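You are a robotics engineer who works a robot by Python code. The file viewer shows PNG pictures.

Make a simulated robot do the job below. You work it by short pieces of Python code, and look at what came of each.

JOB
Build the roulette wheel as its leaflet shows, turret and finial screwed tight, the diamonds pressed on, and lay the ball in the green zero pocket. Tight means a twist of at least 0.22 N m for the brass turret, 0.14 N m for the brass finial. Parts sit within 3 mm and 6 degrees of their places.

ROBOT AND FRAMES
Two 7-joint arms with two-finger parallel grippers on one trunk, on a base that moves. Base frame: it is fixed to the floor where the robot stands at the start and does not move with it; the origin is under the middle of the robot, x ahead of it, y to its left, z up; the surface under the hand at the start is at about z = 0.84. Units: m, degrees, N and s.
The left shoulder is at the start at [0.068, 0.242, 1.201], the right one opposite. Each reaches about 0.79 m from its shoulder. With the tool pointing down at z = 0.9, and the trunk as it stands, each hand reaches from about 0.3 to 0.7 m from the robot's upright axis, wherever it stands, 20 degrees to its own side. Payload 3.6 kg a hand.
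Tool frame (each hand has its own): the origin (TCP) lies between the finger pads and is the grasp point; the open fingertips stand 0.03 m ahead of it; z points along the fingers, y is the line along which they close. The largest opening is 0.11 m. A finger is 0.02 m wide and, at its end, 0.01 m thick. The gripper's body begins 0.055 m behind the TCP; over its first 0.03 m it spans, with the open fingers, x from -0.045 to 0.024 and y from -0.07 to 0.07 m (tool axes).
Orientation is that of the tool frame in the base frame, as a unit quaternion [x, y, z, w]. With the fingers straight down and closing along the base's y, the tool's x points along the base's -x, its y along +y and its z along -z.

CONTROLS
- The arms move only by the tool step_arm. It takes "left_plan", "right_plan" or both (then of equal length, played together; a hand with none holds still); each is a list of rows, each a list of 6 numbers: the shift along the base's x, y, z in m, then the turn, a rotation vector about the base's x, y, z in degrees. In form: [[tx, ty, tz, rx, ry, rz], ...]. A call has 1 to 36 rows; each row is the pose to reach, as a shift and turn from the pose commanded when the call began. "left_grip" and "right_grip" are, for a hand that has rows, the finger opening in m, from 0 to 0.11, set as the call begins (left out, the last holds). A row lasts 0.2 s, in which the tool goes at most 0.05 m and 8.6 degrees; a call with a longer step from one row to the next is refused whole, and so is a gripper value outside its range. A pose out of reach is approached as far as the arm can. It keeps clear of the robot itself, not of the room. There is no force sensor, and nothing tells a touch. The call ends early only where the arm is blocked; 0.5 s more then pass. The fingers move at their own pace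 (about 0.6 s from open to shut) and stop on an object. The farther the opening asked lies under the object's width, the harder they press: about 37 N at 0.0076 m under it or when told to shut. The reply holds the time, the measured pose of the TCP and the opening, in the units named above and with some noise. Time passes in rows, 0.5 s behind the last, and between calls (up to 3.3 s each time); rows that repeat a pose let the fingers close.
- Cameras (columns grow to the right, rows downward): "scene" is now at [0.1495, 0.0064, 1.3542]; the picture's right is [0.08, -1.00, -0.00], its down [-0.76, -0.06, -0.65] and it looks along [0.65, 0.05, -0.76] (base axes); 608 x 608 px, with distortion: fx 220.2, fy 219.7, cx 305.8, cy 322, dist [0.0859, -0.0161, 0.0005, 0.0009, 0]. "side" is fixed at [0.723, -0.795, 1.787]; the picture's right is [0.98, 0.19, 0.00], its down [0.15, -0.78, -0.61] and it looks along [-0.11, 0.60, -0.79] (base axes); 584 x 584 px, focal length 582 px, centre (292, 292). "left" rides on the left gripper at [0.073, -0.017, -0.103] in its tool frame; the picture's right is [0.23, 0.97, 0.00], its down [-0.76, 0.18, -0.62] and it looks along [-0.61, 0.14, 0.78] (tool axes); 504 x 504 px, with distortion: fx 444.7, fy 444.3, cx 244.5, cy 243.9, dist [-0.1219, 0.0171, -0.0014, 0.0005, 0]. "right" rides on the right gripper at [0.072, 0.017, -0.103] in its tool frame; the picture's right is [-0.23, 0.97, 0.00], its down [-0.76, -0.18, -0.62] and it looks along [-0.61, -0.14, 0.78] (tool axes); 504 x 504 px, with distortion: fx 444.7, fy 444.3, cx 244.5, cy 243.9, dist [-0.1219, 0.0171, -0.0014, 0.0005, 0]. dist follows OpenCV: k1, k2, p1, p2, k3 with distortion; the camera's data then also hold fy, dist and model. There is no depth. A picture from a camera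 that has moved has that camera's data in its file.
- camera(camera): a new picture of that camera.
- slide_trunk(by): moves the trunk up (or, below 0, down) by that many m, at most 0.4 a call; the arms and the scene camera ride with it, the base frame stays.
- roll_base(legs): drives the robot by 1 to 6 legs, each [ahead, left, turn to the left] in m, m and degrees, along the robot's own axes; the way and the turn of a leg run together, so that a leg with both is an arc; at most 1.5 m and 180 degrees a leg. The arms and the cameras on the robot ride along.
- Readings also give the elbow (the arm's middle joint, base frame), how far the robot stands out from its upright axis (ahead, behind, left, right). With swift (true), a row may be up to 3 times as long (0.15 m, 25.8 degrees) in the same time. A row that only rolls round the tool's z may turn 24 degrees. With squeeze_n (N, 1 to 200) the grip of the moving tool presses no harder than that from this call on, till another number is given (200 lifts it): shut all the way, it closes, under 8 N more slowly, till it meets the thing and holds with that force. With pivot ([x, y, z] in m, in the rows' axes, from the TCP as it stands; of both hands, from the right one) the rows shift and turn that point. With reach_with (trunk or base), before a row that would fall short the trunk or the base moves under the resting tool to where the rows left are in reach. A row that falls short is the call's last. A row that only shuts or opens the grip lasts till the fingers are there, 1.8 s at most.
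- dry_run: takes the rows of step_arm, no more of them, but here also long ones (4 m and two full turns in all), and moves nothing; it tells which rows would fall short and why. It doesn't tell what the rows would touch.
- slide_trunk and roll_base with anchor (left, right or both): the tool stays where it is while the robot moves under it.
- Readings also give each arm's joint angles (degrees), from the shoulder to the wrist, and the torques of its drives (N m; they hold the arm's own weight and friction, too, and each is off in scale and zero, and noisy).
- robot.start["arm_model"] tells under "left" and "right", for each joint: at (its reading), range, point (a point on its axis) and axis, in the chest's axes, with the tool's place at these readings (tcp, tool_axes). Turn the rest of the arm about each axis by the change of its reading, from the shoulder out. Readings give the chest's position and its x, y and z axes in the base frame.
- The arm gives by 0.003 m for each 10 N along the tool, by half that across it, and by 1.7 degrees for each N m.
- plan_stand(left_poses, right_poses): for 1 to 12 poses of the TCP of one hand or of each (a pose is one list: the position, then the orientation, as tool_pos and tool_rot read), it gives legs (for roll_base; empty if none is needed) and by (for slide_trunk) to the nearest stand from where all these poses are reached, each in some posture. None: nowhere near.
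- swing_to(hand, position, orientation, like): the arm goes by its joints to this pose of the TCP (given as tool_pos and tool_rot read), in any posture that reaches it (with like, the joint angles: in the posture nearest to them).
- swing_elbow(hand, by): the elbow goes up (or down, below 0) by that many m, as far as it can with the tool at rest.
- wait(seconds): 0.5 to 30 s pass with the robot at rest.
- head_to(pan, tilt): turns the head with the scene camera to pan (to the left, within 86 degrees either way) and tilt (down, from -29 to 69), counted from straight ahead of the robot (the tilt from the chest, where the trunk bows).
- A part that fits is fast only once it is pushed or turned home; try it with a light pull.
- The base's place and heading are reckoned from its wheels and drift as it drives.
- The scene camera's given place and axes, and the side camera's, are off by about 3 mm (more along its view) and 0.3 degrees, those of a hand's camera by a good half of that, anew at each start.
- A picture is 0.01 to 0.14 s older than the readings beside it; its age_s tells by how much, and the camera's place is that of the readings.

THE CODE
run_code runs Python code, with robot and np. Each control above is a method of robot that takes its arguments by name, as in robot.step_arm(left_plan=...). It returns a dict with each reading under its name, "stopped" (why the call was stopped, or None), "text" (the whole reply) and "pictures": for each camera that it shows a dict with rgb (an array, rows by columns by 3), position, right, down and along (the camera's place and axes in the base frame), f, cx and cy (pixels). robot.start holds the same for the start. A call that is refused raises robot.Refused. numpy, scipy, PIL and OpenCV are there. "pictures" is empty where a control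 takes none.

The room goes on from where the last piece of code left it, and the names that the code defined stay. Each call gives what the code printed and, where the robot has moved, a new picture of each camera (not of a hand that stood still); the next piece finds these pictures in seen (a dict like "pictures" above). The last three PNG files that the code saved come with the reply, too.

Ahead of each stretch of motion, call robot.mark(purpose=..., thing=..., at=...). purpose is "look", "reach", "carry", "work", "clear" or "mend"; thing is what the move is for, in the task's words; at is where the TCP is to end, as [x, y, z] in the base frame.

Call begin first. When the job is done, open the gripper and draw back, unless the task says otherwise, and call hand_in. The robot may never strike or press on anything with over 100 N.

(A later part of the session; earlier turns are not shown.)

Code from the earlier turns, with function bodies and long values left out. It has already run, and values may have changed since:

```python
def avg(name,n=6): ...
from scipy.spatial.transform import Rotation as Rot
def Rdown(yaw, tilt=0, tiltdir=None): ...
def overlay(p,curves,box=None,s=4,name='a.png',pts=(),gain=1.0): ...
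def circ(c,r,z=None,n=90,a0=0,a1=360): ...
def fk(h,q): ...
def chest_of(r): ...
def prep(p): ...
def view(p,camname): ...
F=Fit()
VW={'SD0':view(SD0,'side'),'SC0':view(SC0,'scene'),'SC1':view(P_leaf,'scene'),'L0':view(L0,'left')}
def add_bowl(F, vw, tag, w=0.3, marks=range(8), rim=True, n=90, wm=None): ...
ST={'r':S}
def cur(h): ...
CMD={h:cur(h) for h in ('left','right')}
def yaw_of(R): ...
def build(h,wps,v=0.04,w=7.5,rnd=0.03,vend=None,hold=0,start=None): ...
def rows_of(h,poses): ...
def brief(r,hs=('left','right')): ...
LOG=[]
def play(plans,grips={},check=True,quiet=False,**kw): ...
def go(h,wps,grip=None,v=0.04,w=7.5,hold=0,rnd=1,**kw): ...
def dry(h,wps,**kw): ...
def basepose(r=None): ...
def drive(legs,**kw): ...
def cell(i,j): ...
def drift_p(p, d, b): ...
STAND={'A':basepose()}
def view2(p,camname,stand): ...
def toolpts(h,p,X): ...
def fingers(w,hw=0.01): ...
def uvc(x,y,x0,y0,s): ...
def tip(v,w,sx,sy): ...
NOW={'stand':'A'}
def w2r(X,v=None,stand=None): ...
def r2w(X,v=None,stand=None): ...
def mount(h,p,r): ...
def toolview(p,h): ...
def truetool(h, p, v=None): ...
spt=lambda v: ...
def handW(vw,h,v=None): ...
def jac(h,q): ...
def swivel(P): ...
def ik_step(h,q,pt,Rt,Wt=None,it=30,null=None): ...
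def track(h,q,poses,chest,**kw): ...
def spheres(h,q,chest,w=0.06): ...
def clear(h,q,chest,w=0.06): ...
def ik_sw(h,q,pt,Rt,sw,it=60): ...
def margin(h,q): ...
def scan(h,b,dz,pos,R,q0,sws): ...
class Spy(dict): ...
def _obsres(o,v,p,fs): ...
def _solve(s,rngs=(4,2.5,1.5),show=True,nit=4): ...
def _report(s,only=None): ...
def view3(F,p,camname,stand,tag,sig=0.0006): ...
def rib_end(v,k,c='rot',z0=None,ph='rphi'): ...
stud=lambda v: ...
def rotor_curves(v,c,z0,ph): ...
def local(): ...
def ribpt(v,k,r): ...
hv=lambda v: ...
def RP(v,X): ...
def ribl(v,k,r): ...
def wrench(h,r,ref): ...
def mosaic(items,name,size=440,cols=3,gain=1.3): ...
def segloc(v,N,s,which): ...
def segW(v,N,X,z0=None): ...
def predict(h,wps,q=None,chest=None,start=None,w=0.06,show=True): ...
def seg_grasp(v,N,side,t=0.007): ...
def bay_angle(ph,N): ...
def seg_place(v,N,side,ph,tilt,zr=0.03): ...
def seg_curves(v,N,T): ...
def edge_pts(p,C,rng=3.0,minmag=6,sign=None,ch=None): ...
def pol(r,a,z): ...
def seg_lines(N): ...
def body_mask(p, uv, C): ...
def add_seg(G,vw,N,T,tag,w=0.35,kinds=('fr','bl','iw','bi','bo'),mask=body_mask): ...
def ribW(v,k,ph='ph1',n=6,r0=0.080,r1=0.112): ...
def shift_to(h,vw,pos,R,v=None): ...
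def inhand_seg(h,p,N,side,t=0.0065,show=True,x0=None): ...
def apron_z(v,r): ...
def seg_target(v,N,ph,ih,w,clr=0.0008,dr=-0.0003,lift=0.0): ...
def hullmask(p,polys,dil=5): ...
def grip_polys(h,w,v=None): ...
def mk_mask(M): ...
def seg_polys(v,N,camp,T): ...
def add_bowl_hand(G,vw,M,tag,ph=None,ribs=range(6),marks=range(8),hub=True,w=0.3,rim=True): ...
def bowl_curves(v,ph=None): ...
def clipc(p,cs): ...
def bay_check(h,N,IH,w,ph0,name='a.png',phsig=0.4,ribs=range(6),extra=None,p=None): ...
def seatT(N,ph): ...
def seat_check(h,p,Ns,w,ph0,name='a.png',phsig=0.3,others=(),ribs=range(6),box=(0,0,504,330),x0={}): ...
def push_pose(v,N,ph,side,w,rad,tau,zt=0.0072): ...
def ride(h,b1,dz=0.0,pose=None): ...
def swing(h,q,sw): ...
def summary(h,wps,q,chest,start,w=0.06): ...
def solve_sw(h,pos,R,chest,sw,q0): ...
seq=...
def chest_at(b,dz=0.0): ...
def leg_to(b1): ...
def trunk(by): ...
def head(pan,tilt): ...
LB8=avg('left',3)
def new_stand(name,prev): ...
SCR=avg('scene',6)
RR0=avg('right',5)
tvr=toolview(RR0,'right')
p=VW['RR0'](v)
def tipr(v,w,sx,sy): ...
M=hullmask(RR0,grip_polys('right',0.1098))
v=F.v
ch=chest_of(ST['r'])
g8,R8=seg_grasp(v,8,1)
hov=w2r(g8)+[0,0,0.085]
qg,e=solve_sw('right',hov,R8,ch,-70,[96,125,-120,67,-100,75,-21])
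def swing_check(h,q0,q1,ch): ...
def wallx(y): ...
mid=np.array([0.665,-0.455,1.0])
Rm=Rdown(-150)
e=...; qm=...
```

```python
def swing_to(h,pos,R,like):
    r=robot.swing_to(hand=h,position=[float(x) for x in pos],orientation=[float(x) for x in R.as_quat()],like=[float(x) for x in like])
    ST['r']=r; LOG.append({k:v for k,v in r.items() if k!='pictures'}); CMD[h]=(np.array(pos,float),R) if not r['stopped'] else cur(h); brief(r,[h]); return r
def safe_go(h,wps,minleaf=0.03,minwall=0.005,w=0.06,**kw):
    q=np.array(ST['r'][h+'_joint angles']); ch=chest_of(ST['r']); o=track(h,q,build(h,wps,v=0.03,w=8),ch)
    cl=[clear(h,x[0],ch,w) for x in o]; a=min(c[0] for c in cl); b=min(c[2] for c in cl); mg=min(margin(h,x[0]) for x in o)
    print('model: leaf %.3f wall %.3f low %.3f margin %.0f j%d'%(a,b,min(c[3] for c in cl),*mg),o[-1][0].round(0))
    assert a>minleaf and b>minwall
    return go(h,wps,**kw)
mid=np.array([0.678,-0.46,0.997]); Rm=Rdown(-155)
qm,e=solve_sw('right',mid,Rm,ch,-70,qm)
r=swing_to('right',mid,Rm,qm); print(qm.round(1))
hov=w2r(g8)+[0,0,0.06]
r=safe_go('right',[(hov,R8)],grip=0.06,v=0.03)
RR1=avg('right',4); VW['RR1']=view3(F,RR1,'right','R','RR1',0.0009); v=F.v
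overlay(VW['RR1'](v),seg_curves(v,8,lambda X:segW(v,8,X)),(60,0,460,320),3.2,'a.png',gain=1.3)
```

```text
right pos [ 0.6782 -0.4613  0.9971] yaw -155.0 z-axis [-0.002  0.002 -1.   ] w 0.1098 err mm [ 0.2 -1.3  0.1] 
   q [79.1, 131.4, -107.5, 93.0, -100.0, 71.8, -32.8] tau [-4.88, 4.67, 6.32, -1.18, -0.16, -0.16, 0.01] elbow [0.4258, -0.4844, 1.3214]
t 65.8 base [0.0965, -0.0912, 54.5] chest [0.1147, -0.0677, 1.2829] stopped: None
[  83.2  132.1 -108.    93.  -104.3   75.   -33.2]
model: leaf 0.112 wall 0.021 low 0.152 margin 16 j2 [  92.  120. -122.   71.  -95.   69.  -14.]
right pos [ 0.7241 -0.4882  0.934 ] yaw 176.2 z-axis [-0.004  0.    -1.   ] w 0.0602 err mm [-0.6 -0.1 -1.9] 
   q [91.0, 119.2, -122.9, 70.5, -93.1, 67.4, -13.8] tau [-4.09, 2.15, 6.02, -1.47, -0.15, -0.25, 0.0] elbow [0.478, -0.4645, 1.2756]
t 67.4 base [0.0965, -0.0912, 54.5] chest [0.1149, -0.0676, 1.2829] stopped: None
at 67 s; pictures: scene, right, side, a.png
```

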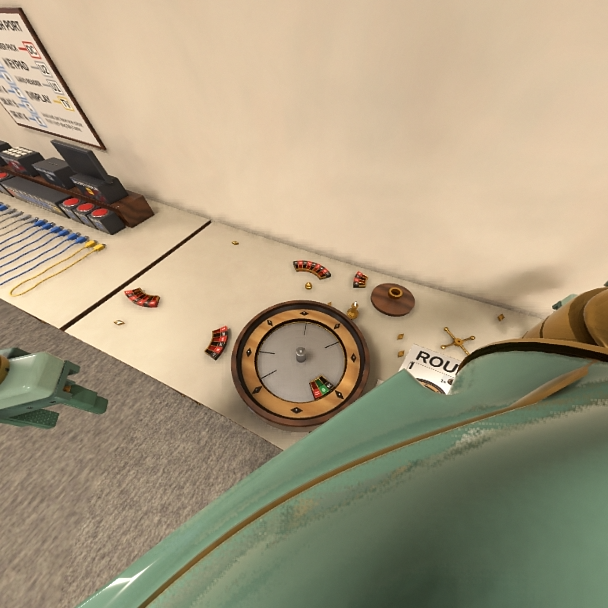

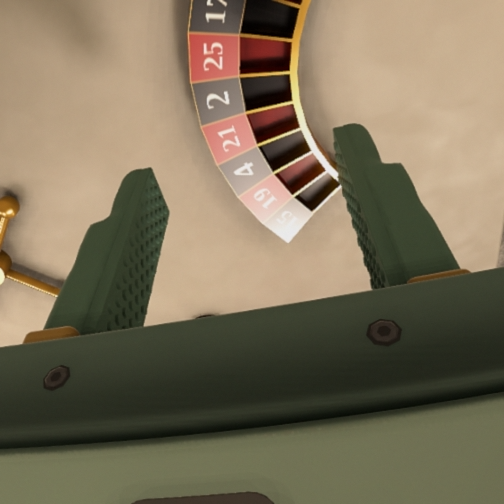

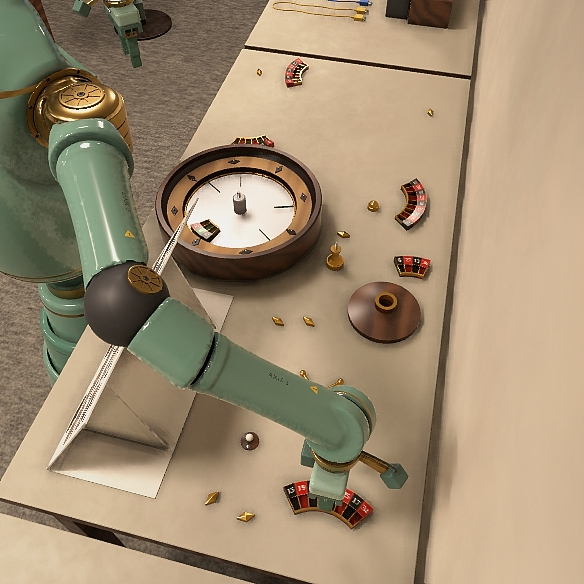

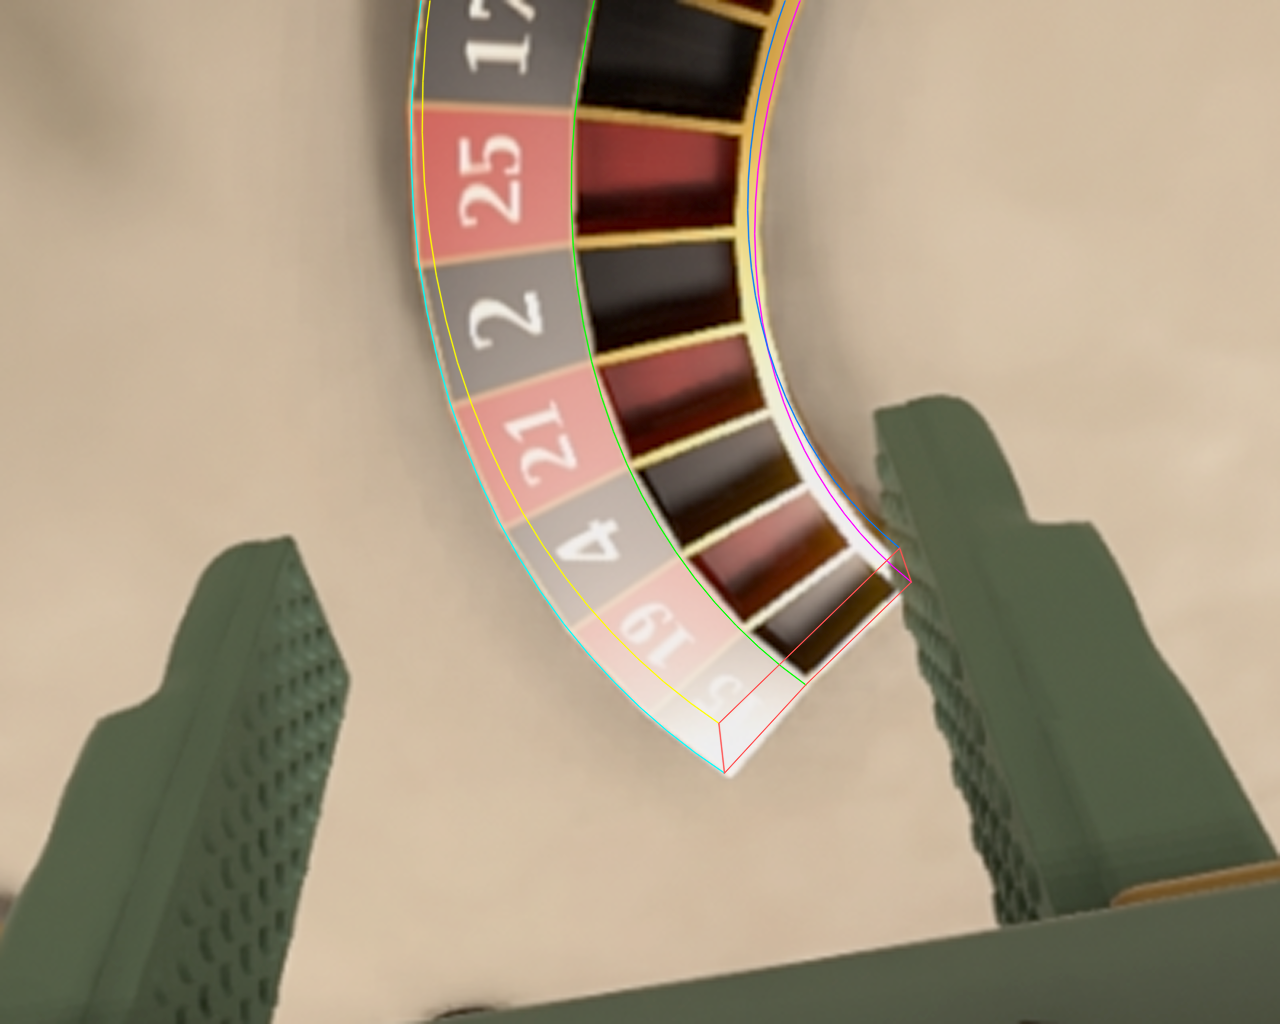

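```python
for sx,sy,x,y in [(1,-1,290,536),(-1,-1,351,680),(1,1,874,411)]:
    F.point(tvr,lambda v,sx=sx,sy=sy:tipr(v,0.0602,sx,sy),uvc(x,y,60,0,3.2),w=0.7,tag='tipr')
add_seg(F,VW['RR1'],8,lambda v,X:segW(v,8,X),'RR1s',mask=mk_mask(hullmask(RR1,grip_polys('right',0.0602),3)))
F.point(VW['RR1'],lambda v:segW(v,8,segloc(v,8,1,'ot')),uvc(729,777,60,0,3.2),w=0.6,tag='RR1p')
F.solve((3,1.2),show=('c_right','S8','sg','sl','n_RR1','tab')); F.report(('RR1','tipr')); v=F.v
g,Rg=seg_grasp(v,8,1,0.0062); pc,Rc=shift_to('right',VW['RR1'],g,Rg)
r=safe_go('right',[(pc+[0,0,0.02],Rc,0.025),(pc,None,0.012)])
def grasp_check(h,N,side,w,tag,t=0.0062,name='a.png'):
    p=avg(h,3); vw=view3(F,p,h,NOW['stand'],tag,0.0009); VW[tag]=vw
    add_seg(F,vw,N,lambda v,X:segW(v,N,X),tag+'s',mask=mk_mask(hullmask(p,grip_polys(h,w),3)))
    F.solve((6,2,1.2),show=('sg','S%d'%N,'n_'+tag)); F.report(tag); v=F.v
    t_,R_=handW(vw,h); g,Rg=seg_grasp(v,N,side,t); print('tool-frame miss mm',R_.inv().apply(g-t_)*1e3,np.degrees((Rg*R_.inv()).as_rotvec()))
    if name: overlay(vw(v),seg_curves(v,N,lambda X:segW(v,N,X)),(80,0,440,320),3,name,gain=1.3)
    return shift_to(h,vw,g,Rg)
pc,Rc=grasp_check('right',8,1,0.0602,'RR2')
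```

```text
c_right [-0.0003 -0.0018 -0.0006 -0.0005 -0.0007  0.0001] +- [0.0019 0.0017 0.0015 0.0006 0.0006 0.0007]
tab [0.8391] +- [0.0008]
sg [0.0742 0.0105 0.098  0.011  0.1181 0.0141 0.0014] +- [0.0004 0.0005 0.0005 0.0005 0.0004 0.0005 0.0002]
S8 [ 0.7174 -0.5849 86.626 ] +- [0.0012 0.001  0.228 ]
sl [0.0753 0.0983 0.1181] +- [0.0004 0.0004 0.0005]
n_RR1 [ 0.     -0.      0.     -0.0002 -0.0002  0.0003] +- [0.0008 0.0008 0.0008 0.0008 0.0008 0.0008]
 tipr n14 0.20/-0.02; RR1siw n14 0.09/+0.01; RR1sbi n10 0.12/-0.04; RR1sbo n13 0.03/+0.03; RR1sfr n30 0.06/-0.00; RR1sbl n16 0.14/-0.04; RR1p n2 0.33/-0.24;
model: leaf 0.091 wall 0.021 low 0.094 margin 7 j3 [ 104.  116. -140.   63.  -89.   60.  -15.]
right pos [ 0.7241 -0.4893  0.8778] yaw 176.9 z-axis [ 0.006 -0.004 -1.   ] w 0.0602 err mm [0.1 0.5 0.3] 
   q [106.4, 116.2, -141.2, 62.6, -90.9, 60.6, -14.8] tau [-3.86, -2.34, 5.4, -1.41, -0.17, -0.19, 0.04] elbow [0.4915, -0.4509, 1.2369]
t 68.9 base [0.0965, -0.0912, 54.5] chest [0.1137, -0.0683, 1.2876] stopped: None
sg [0.0742 0.0106 0.098  0.011  0.1182 0.0142 0.0014] +- [0.0004 0.0005 0.0004 0.0005 0.0004 0.0005 0.0002]
S8 [ 0.7174 -0.5852 86.6904] +- [0.0011 0.0009 0.1863]
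n_RR2 [ 0.0001 -0.0001  0.     -0.001  -0.0004  0.0001] +- [0.0008 0.0008 0.0008 0.0006 0.0006 0.0006]
 RR2siw n16 0.18/-0.00; RR2sbi n7 0.24/-0.17; RR2sbo n1 0.02/-0.02; RR2sfr n35 0.05/-0.01; RR2sbl n12 0.18/+0.02;
tool-frame miss mm [-0.2519  1.0596  1.1389] [ 0.2312  0.3247 -0.081 ]
at 69 s; pictures: scene, right, side, a.png
```

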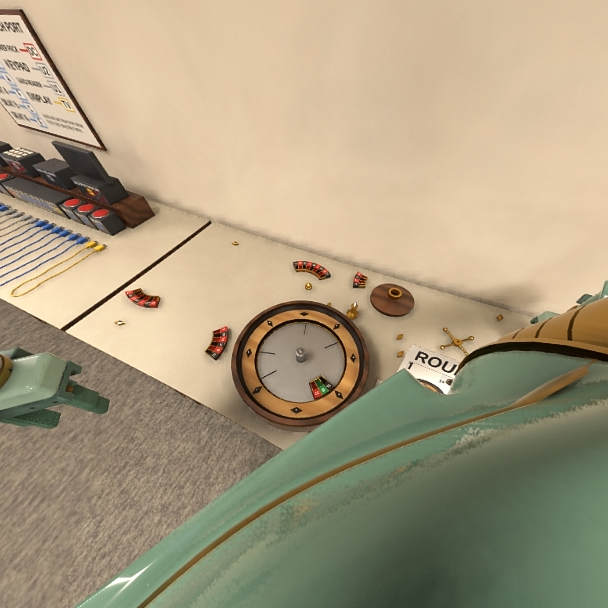

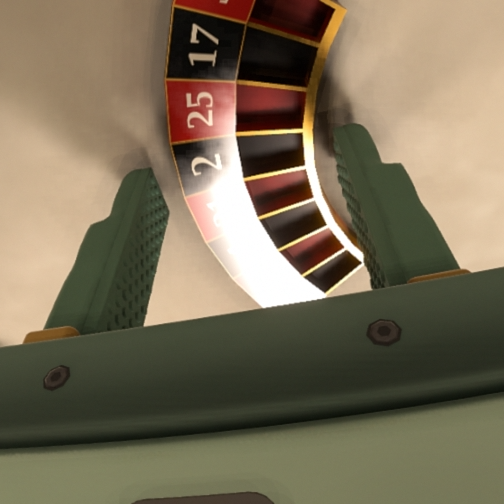

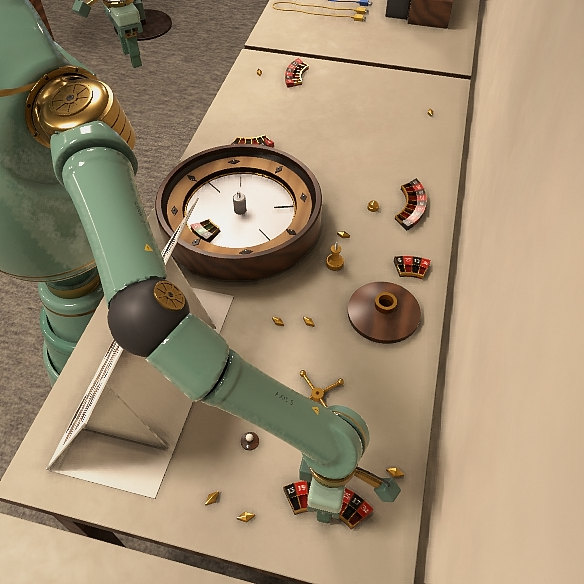

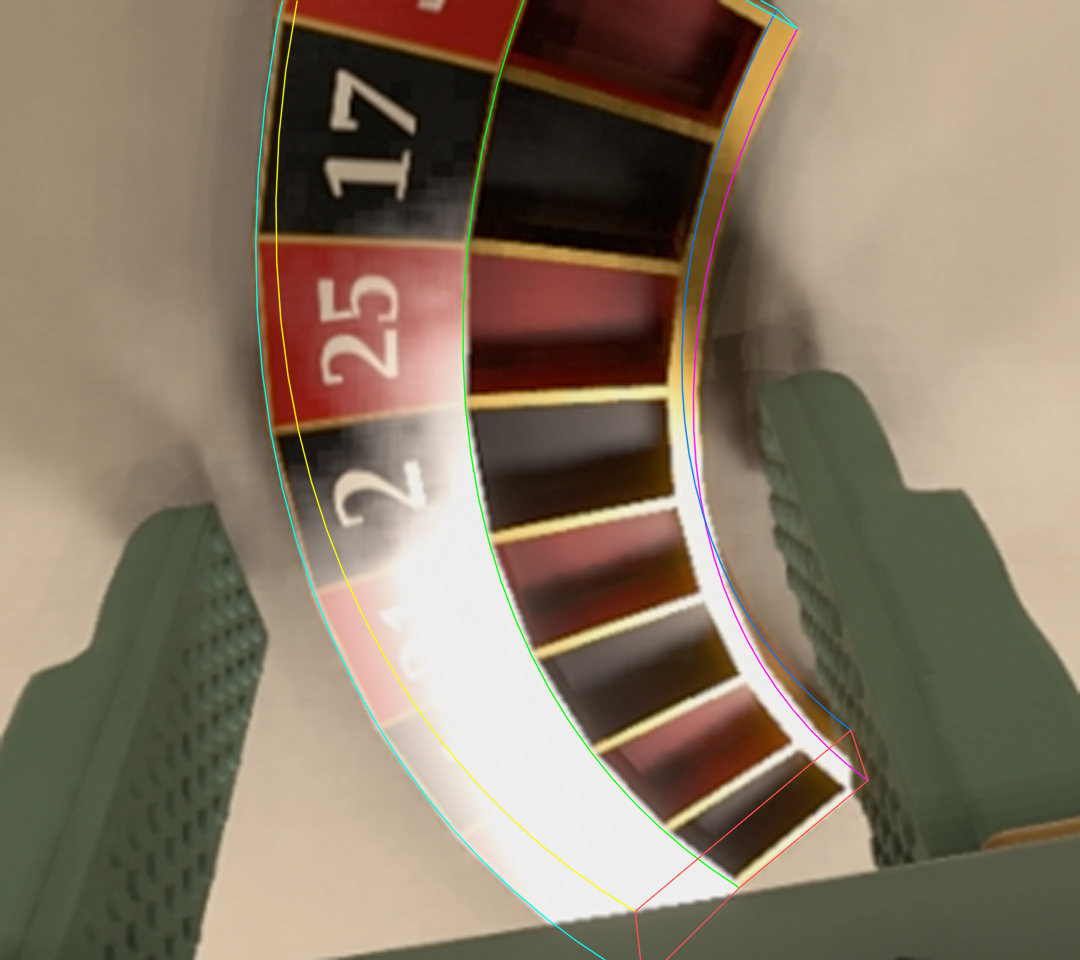

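```python
r=play({'right':[(pc,Rc)]*4},{'right':0.0},squeeze_n=22); W8=r['right_gripper_width']
assert 0.041<W8<0.047
def inhand_seg(h,p,N,side,w=0.0445,t=0.0062,show=True,x0=None):
    G=local(); tv=toolview(p,h); rm=(G.v['sg'][4]+np.sqrt(G.v['sg'][0]**2-0.01**2))/2
    R0_=Rdown(90*side).inv(); t0=R0_.apply([-rm,0,-(t+0.03)])
    G.par('ih',np.zeros(6) if x0 is None else x0,[0.003,0.0005,0.001,0.015,0.015,0.03],mean=np.zeros(6))
    c=np.array([0,0,0.027])
    def pose(v): Rr=Rot.from_rotvec(v['ih'][3:]); return Rr.apply(t0-c)+c+v['ih'][:3],Rr*R0_
    def T(v,X): tt,RR=pose(v); return tt+RR.apply(X)
    add_seg(G,tv,N,T,'ih',mask=mk_mask(hullmask(p,grip_polys(h,w),3))); G.solve((6,2.5,1.2),show=False)
    if show: print('in hand mm',(G.v['ih'][:3]*1e3).round(2),'deg',np.degrees(G.v['ih'][3:]).round(2),'sd',(G.sd['ih'][:3]*1e3).round(2),np.degrees(G.sd['ih'][3:]).round(2)); G.report()
    return pose(G.v),G,tv,T
RR3=avg('right',3); IH,G,tv,T=inhand_seg('right',RR3,8,1,W8)
tt,Rt,tau=seg_target(F.v,8,F.v['ph1'][0],IH,W8,dr=0.0003); print(tt,yaw_of(Rt),tau)
tr=w2r(tt); p=CMD['right'][0]
robot.mark(purpose="carry", thing="8-pocket segment", at=list(tr))
r=safe_go('right',[(p+[0,0,0.02],None,0.012),(p+[-0.02,0.03,0.11],Rdown(-177)),([0.645,-0.12,1.0],Rdown(-140)),([0.51,0.085,1.0],Rdown(-102)),(tr+[0.02,0,0.08],Rt),(tr+[0,0,0.04],None,0.018)],v=0.042,w=8)
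RR4=avg('right',4); IH,G,tv,T=inhand_seg('right',RR4,8,1,W8)
G,vw,tt,Rt,_=bay_check('right',8,IH,W8,F.v['ph1'][0],phsig=0.15,p=RR4,ribs=[2,3,4,5])
```

```text
right pos [ 0.7237 -0.4905  0.8752] yaw 176.7 z-axis [ 0.     0.004 -1.   ] w 0.0454 err mm [ 0.   0.3 -1.2] 
   q [107.5, 116.1, -142.2, 61.2, -90.0, 61.1, -16.4] tau [-3.22, -3.52, 5.17, -1.84, -0.01, -0.19, -0.03] elbow [0.4919, -0.4504, 1.2334]
t 69.8 base [0.0965, -0.0912, 54.5] chest [0.1136, -0.0682, 1.2876] stopped: None
in hand mm [-0.23 -0.63 -0.18] deg [-0.04 -0.1   0.01] sd [0.25 0.16 0.5 ] [0.67 0.47 0.26]
 ihiw n9 0.26/+0.26; ihbi n8 0.14/+0.04; ihbo n1 0.10/-0.10; ihfr n34 0.04/-0.01; ihbl n13 0.21/+0.05;
[0.3485 0.0891 0.9117] -89.10388907376068 9.4
model: leaf 0.071 wall -3.579 low 0.096 margin 6 j3 [  69.   38.  -95.  126. -140.   94.   25.]
Traceback (most recent call last):
  File "code66", line 18, in <module>
    r=safe_go('right',[(p+[0,0,0.02],None,0.012),(p+[-0.02,0.03,0.11],Rdown(-177)),([0.645,-0.12,1.0],Rdown(-140)),([0.51,0.085,1.0],Rdown(-102)),(tr+[0.02,0,0.08],Rt),(tr+[0,0,0.04],None,0.018)],v=0.042,w=8)
  File "code64", line 9, in safe_go
    assert a>minleaf and b>minwall
           ^^^^^^^^^^^^^^^^^^^^^^^
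AssertionError
at 70 s; pictures: scene, right, side
```

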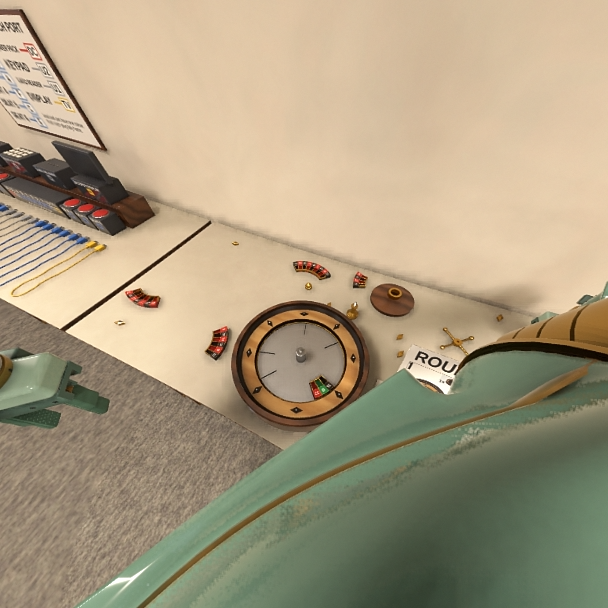

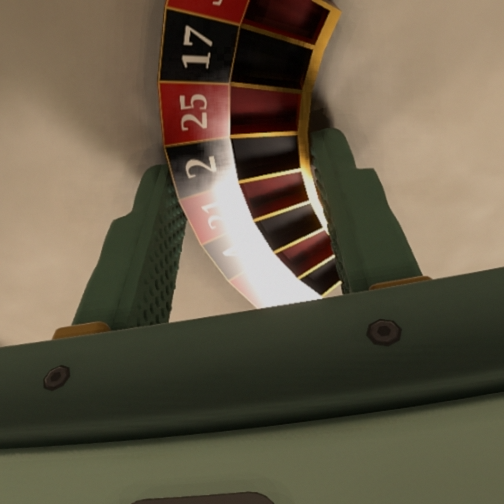

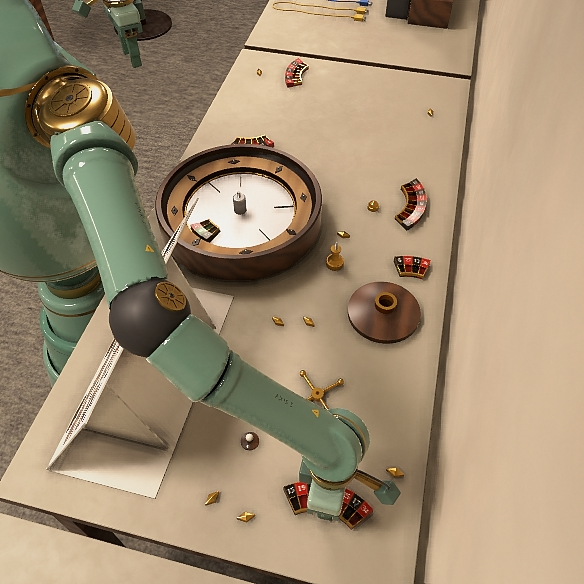

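```python
def safe_go(h,wps,minleaf=0.03,minwall=0.005,fw=0.06,**kw):
    q=np.array(ST['r'][h+'_joint angles']); ch=chest_of(ST['r']); o=track(h,q,build(h,wps,v=0.03,w=8),ch)
    cl=[clear(h,x[0],ch,fw) for x in o]; a=min(c[0] for c in cl); b=min(c[2] for c in cl); mg=min(margin(h,x[0]) for x in o)
    print('model: leaf %.3f wall %.3f low %.3f margin %.0f j%d'%(a,b,min(c[3] for c in cl),*mg),o[-1][0].round(0))
    assert a>minleaf and b>minwall
    return go(h,wps,**kw)
r=safe_go('right',[(p+[0,0,0.02],None,0.012),(p+[-0.02,0.03,0.11],Rdown(-177)),([0.645,-0.12,1.0],Rdown(-140)),([0.51,0.085,1.0],Rdown(-102)),(tr+[0.02,0,0.08],Rt),(tr+[0,0,0.04],None,0.018)],v=0.042,w=8)
RR4=avg('right',4); IH,G,tv,T=inhand_seg('right',RR4,8,1,W8)
G,vw,tt,Rt,_=bay_check('right',8,IH,W8,F.v['ph1'][0],phsig=0.15,p=RR4,ribs=[2,3,4,5])
```

```text
model: leaf 0.071 wall 0.021 low 0.096 margin 6 j3 [  69.   38.  -95.  126. -140.   94.   25.]
right pos [0.3487 0.0883 0.9495] yaw -89.1 z-axis [-0.159 -0.003 -0.987] w 0.0455 err mm [ 0.1 -0.7 -2.2] 
   q [71.3, 38.2, -95.9, 127.3, -139.2, 93.0, 26.3] tau [11.19, 1.77, 6.49, 2.82, 0.0, -0.21, -0.03] elbow [0.6044, -0.0936, 1.1752]
t 75.5 base [0.0965, -0.0912, 54.5] chest [0.1149, -0.068, 1.2818] stopped: None
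in hand mm [-0.26 -0.58 -0.08] deg [-0.17 -0.04 -0.03] sd [0.21 0.1  0.41] [0.54 0.37 0.16]
 ihiw n7 0.25/+0.25; ihbi n21 0.06/-0.03; ihbo n2 0.02/-0.02; ihfr n34 0.08/-0.08; ihbl n26 0.22/+0.11;
n_x [-0.0001 -0.      0.      0.0001  0.0003  0.0009] +- [0.0008 0.0008 0.0008 0.0003 0.0003 0.0005]
phx [-110.9882] +- [0.15]
 bout n26 0.34/+0.28; bhub n13 0.26/-0.11;
to go mm [ -0.65   0.1  -38.67] radial/tang [  0.65  -0.11 -38.67] deg [0.02 0.11 0.02] tau 9.2
at 75 s; pictures: scene, right, side, a.png
```

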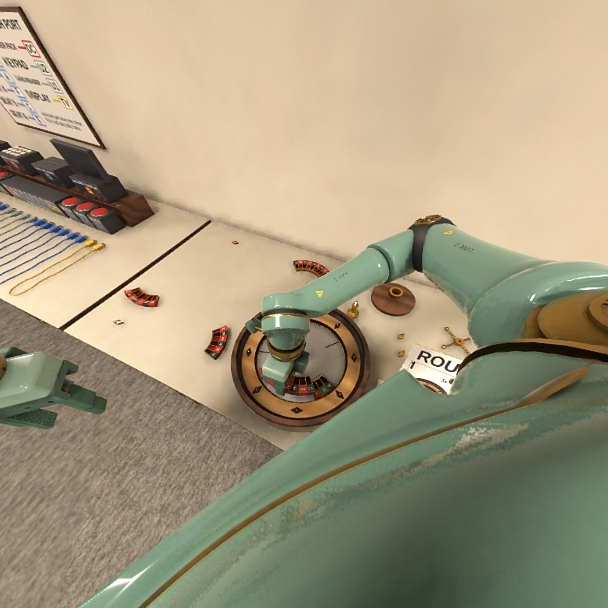

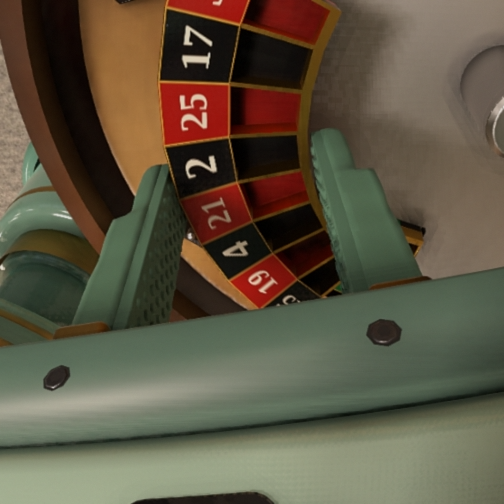

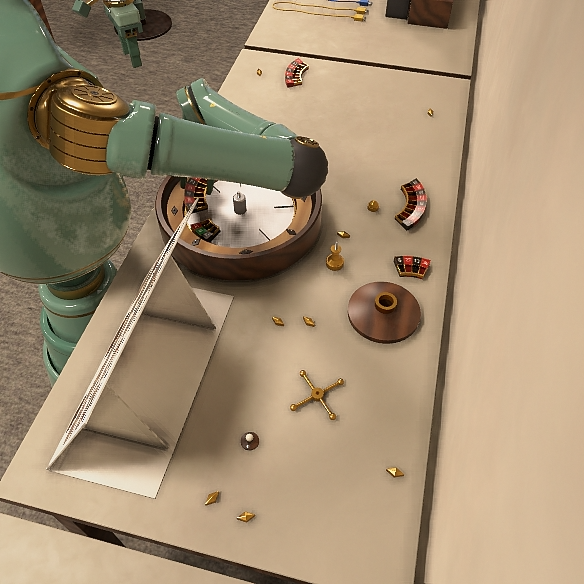

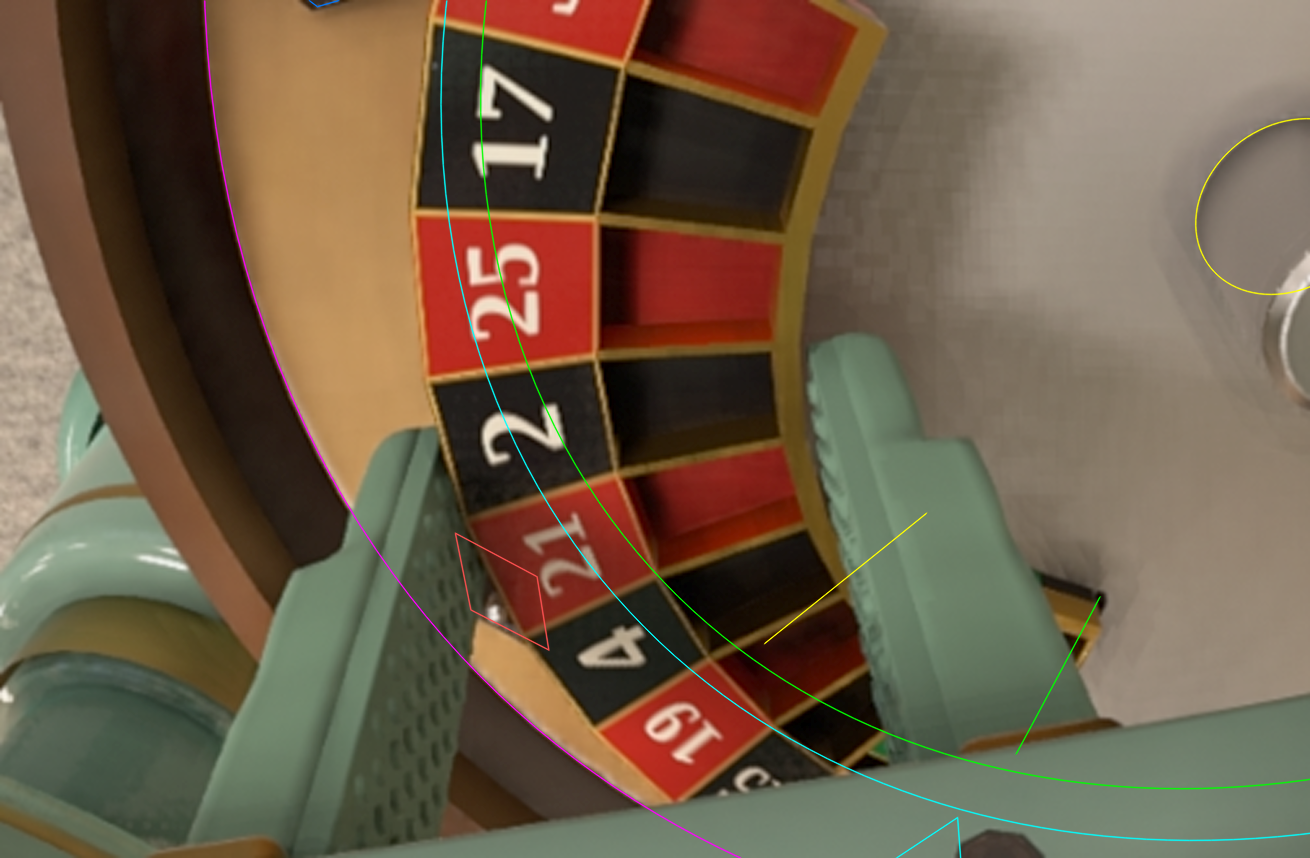

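```python
pc,Rc=shift_to('right',vw,tt+[0,0,0.0065],Rt,G.v)
r=safe_go('right',[(pc+[0,0,0.012],Rc,0.015),(pc,None,0.008)])
RR5=avg('right',4); SCR2=avg('scene',5); SD5=avg('side',5)
def ex(G,vw,M):
    G.edge(vw,lambda v:circ(v['B'],*v['rim'],n=240),w=0.15,minmag=10,mask=mk_mask(M),tag='rim')
G,vw,tt,Rt,_=bay_check('right',8,IH,W8,F.v['ph1'][0],phsig=0.15,p=RR5,ribs=[2,3,4,5])
t_,R_=handW(vw,'right',G.v); Th=lambda X:t_+R_.apply(IH[0]+IH[1].apply(X))
G3=local(); vc=view3(G3,SCR2,'scene','R','x'); add_bowl(G3,vc,'c',marks=[0,3,4,5,6,7]); G3.solve((3,1.2),show=False)
overlay(vc(G3.v),seg_curves(F.v,8,Th)[:2]+seg_curves(F.v,8,Th)[5:]+[ribW(F.v,k,r0=0.075,r1=0.119) for k in range(6)],(245,330,345,410),12,'b.png',gain=1.3)
overlay(view(SD5,'side')(F.v),seg_curves(F.v,8,Th)[:2]+seg_curves(F.v,8,Th)[5:]+[ribW(F.v,k,r0=0.075,r1=0.119) for k in range(6)],(170,170,300,250),10,'c.png',gain=1.3)
```

```text
model: leaf 0.060 wall 0.229 low 0.133 margin 17 j4 [  68.   37.  -98.  124. -142.   89.   26.]
right pos [0.3479 0.0887 0.9194] yaw -89.1 z-axis [-0.159 -0.003 -0.987] w 0.0455 err mm [-0.  -0.4 -0.2] 
   q [67.9, 37.5, -97.7, 123.9, -141.9, 89.8, 26.1] tau [10.61, 1.15, 6.1, 3.02, -0.05, -0.18, 0.02] elbow [0.5972, -0.0952, 1.1588]
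t 76.8 base [0.0965, -0.0912, 54.5] chest [0.1149, -0.0679, 1.2818] stopped: None
n_x [ 0.     -0.0001 -0.     -0.0004 -0.0004  0.0004] +- [0.0008 0.0008 0.0008 0.0002 0.0003 0.0005]
phx [-110.9882] +- [0.15]
 bin n15 0.25/+0.08; bout n2 1.19/-1.19; bmk n5 0.79/-0.79; bhub n5 0.58/-0.58;
to go mm [-0.82 -0.83 -7.75] radial/tang [ 0.83  0.81 -7.75] deg [-0.14  0.16  0.08] tau 9.2
at 77 s; pictures: scene, right, side, a.png, b.png, c.png
```

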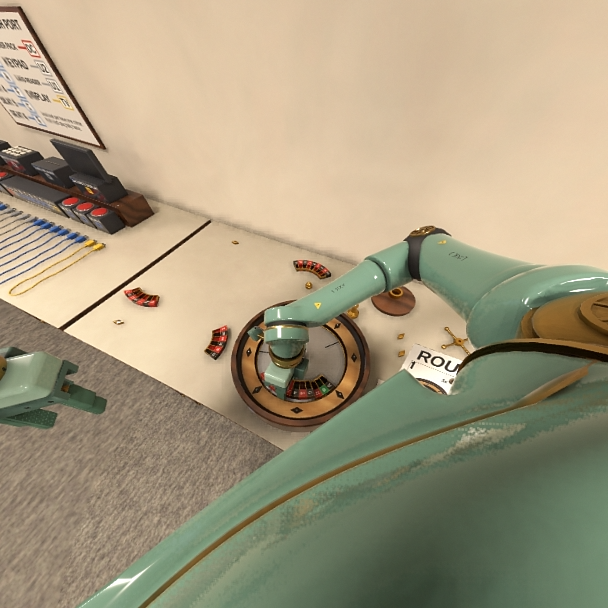

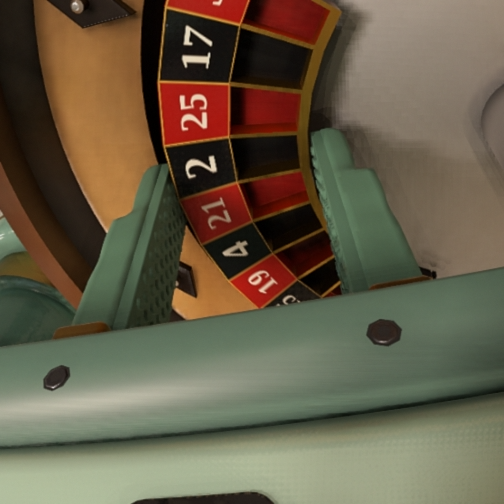

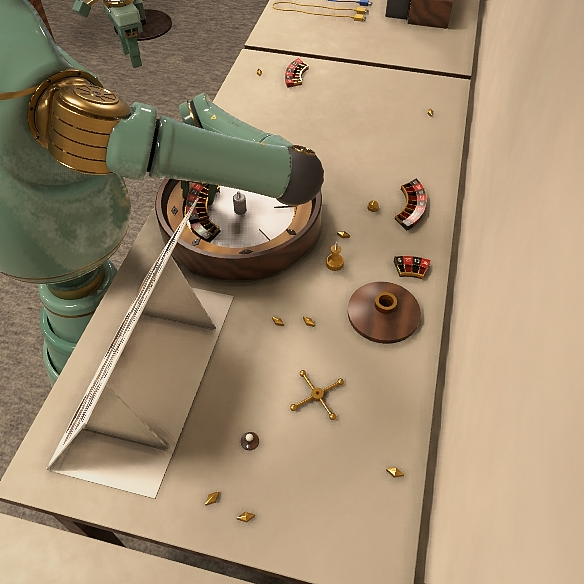

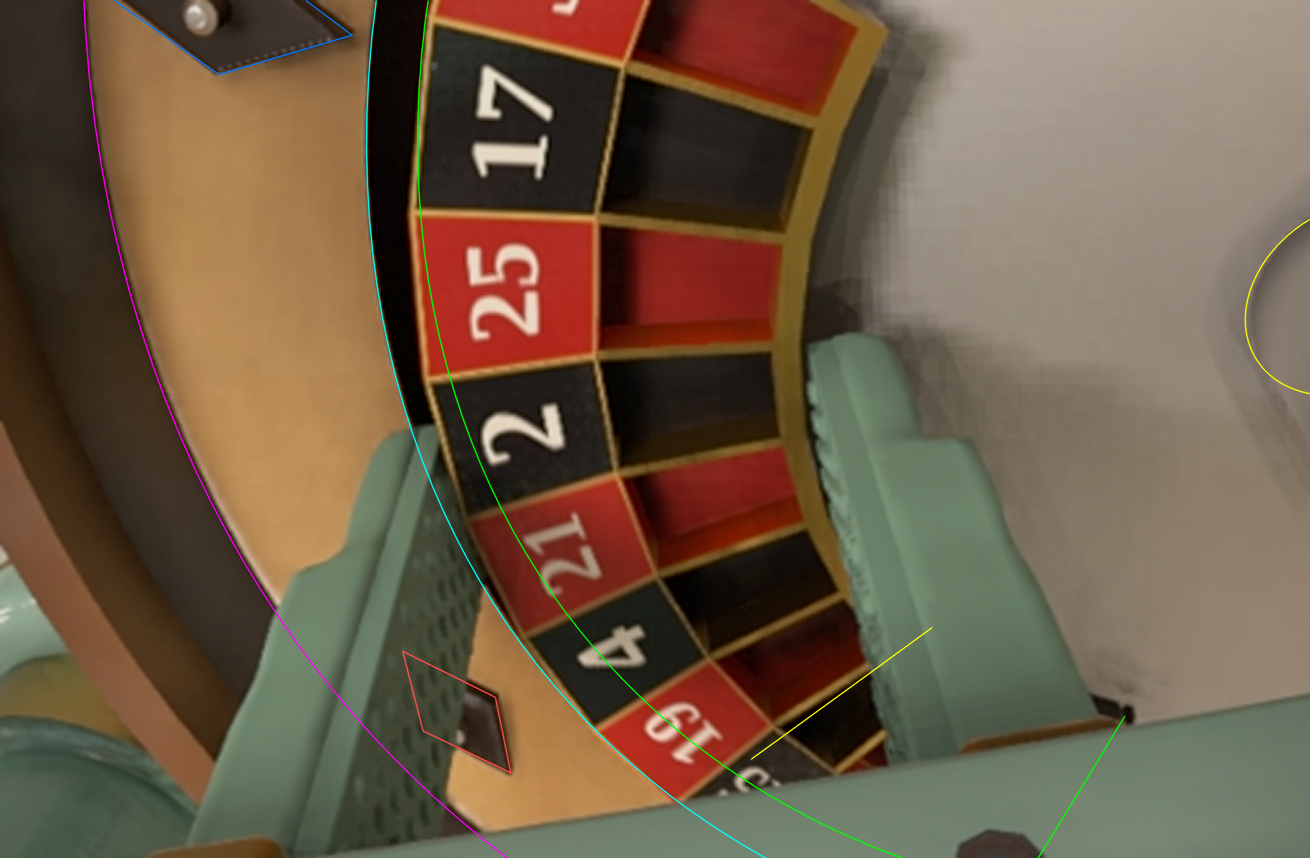

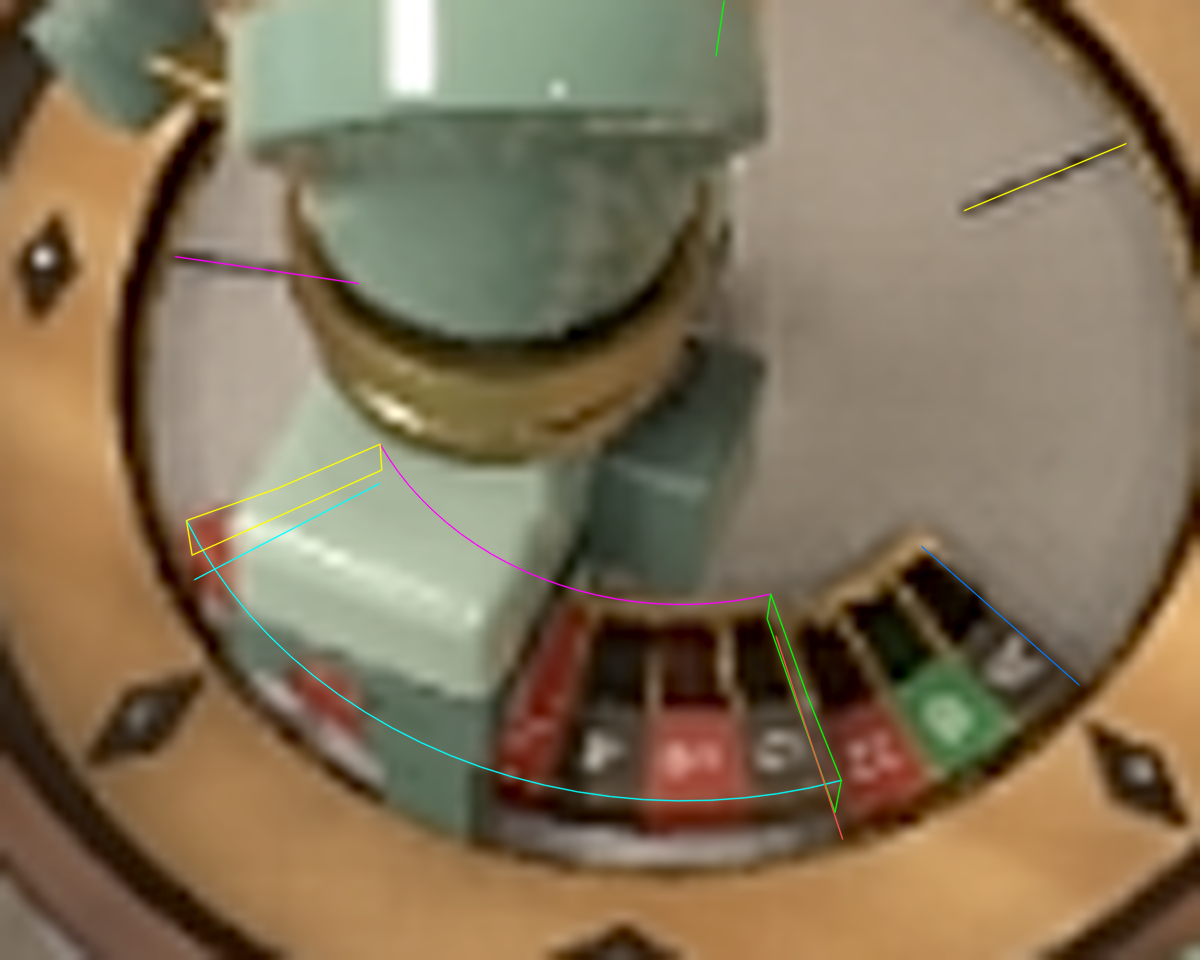

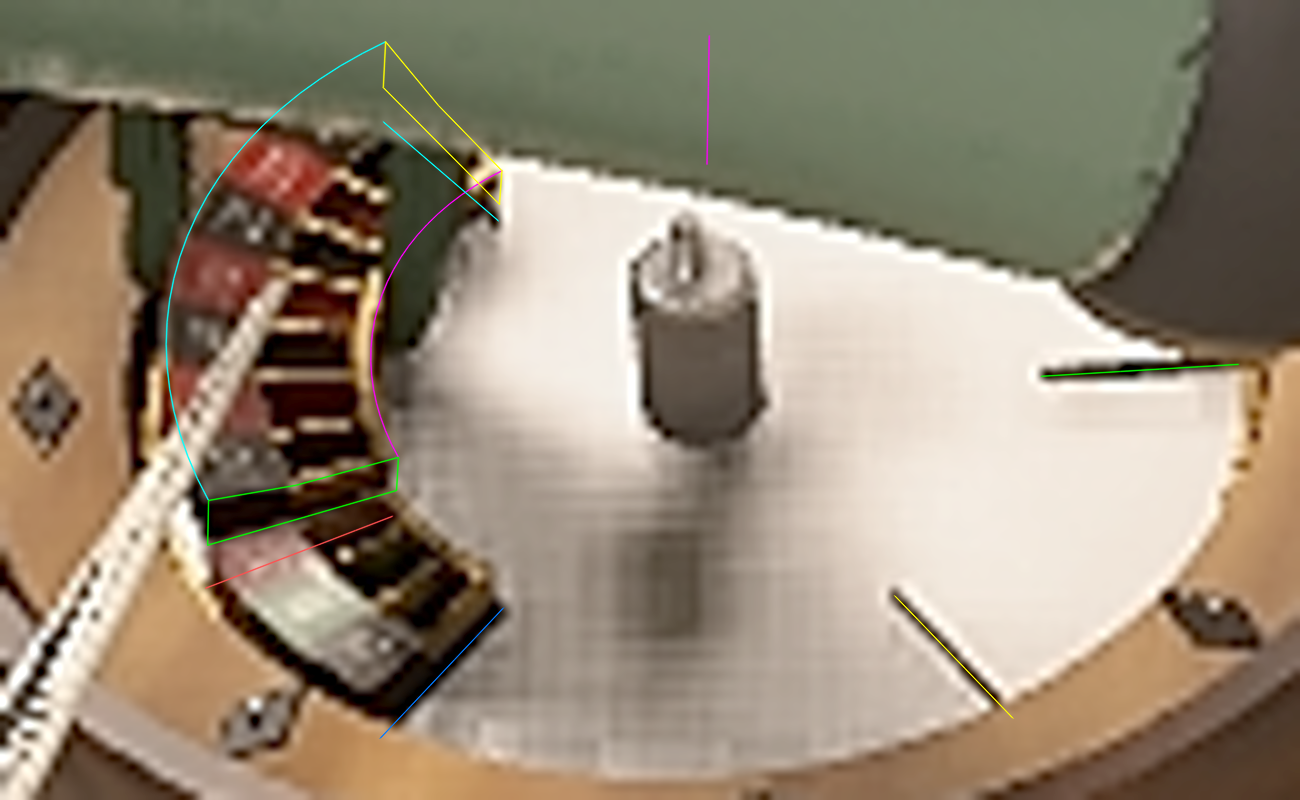

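```python
ref=ST['r']
tt,Rt,tau=seg_target(G.v,8,G.v['phx'][0],IH,W8,dr=0.0002)
pc,Rc=shift_to('right',vw,tt,Rt,G.v)
r=go('right',[(pc+[0,0,0.005],Rc,0.002),(pc+[0,0,-0.0005],None,0.0025)])
print('force',wrench('right',r,ref))
RR6=avg('right',4); IH2,_,_,_=inhand_seg('right',RR6,8,1,W8)
G,vw,tt,Rt,_=bay_check('right',8,IH2,W8,F.v['ph1'][0],phsig=0.15,p=RR6,ribs=[2,3,4,5])
```

```text
right pos [0.3476 0.0885 0.912 ] yaw -89.2 z-axis [-0.168 -0.003 -0.986] w 0.0455 err mm [1.  0.3 0.7] 
   q [66.9, 37.3, -98.0, 123.2, -142.2, 88.9, 26.0] tau [9.57, 1.71, 5.35, 2.16, -0.2, -0.36, -0.05] elbow [0.5958, -0.0947, 1.1557]
t 78.3 base [0.0965, -0.0913, 54.5] chest [0.1146, -0.0681, 1.2818] stopped: None
force [ 0.3 -1.   4.7]
in hand mm [-0.21 -0.64 -0.18] deg [-0.05 -0.03  0.01] sd [0.18 0.09 0.34] [0.51 0.32 0.13]
 ihiw n14 0.21/+0.21; ihbi n21 0.19/-0.19; ihbo n10 0.24/+0.24; ihfr n34 0.09/-0.09; ihbl n26 0.22/+0.11;
n_x [-0.      0.0001  0.      0.0009  0.0003  0.0003] +- [0.0008 0.0008 0.0008 0.0003 0.0005 0.0009]
phx [-110.9882] +- [0.15]
 bin n16 0.19/+0.04; bout n1 1.59/-1.59; bmk n5 0.40/-0.05;
to go mm [ 1.22  0.58 -0.37] radial/tang [-1.23 -0.56 -0.37] deg [ 0.11 -0.19  0.08] tau 9.3
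at 78 s; pictures: scene, right, side, a.png
```

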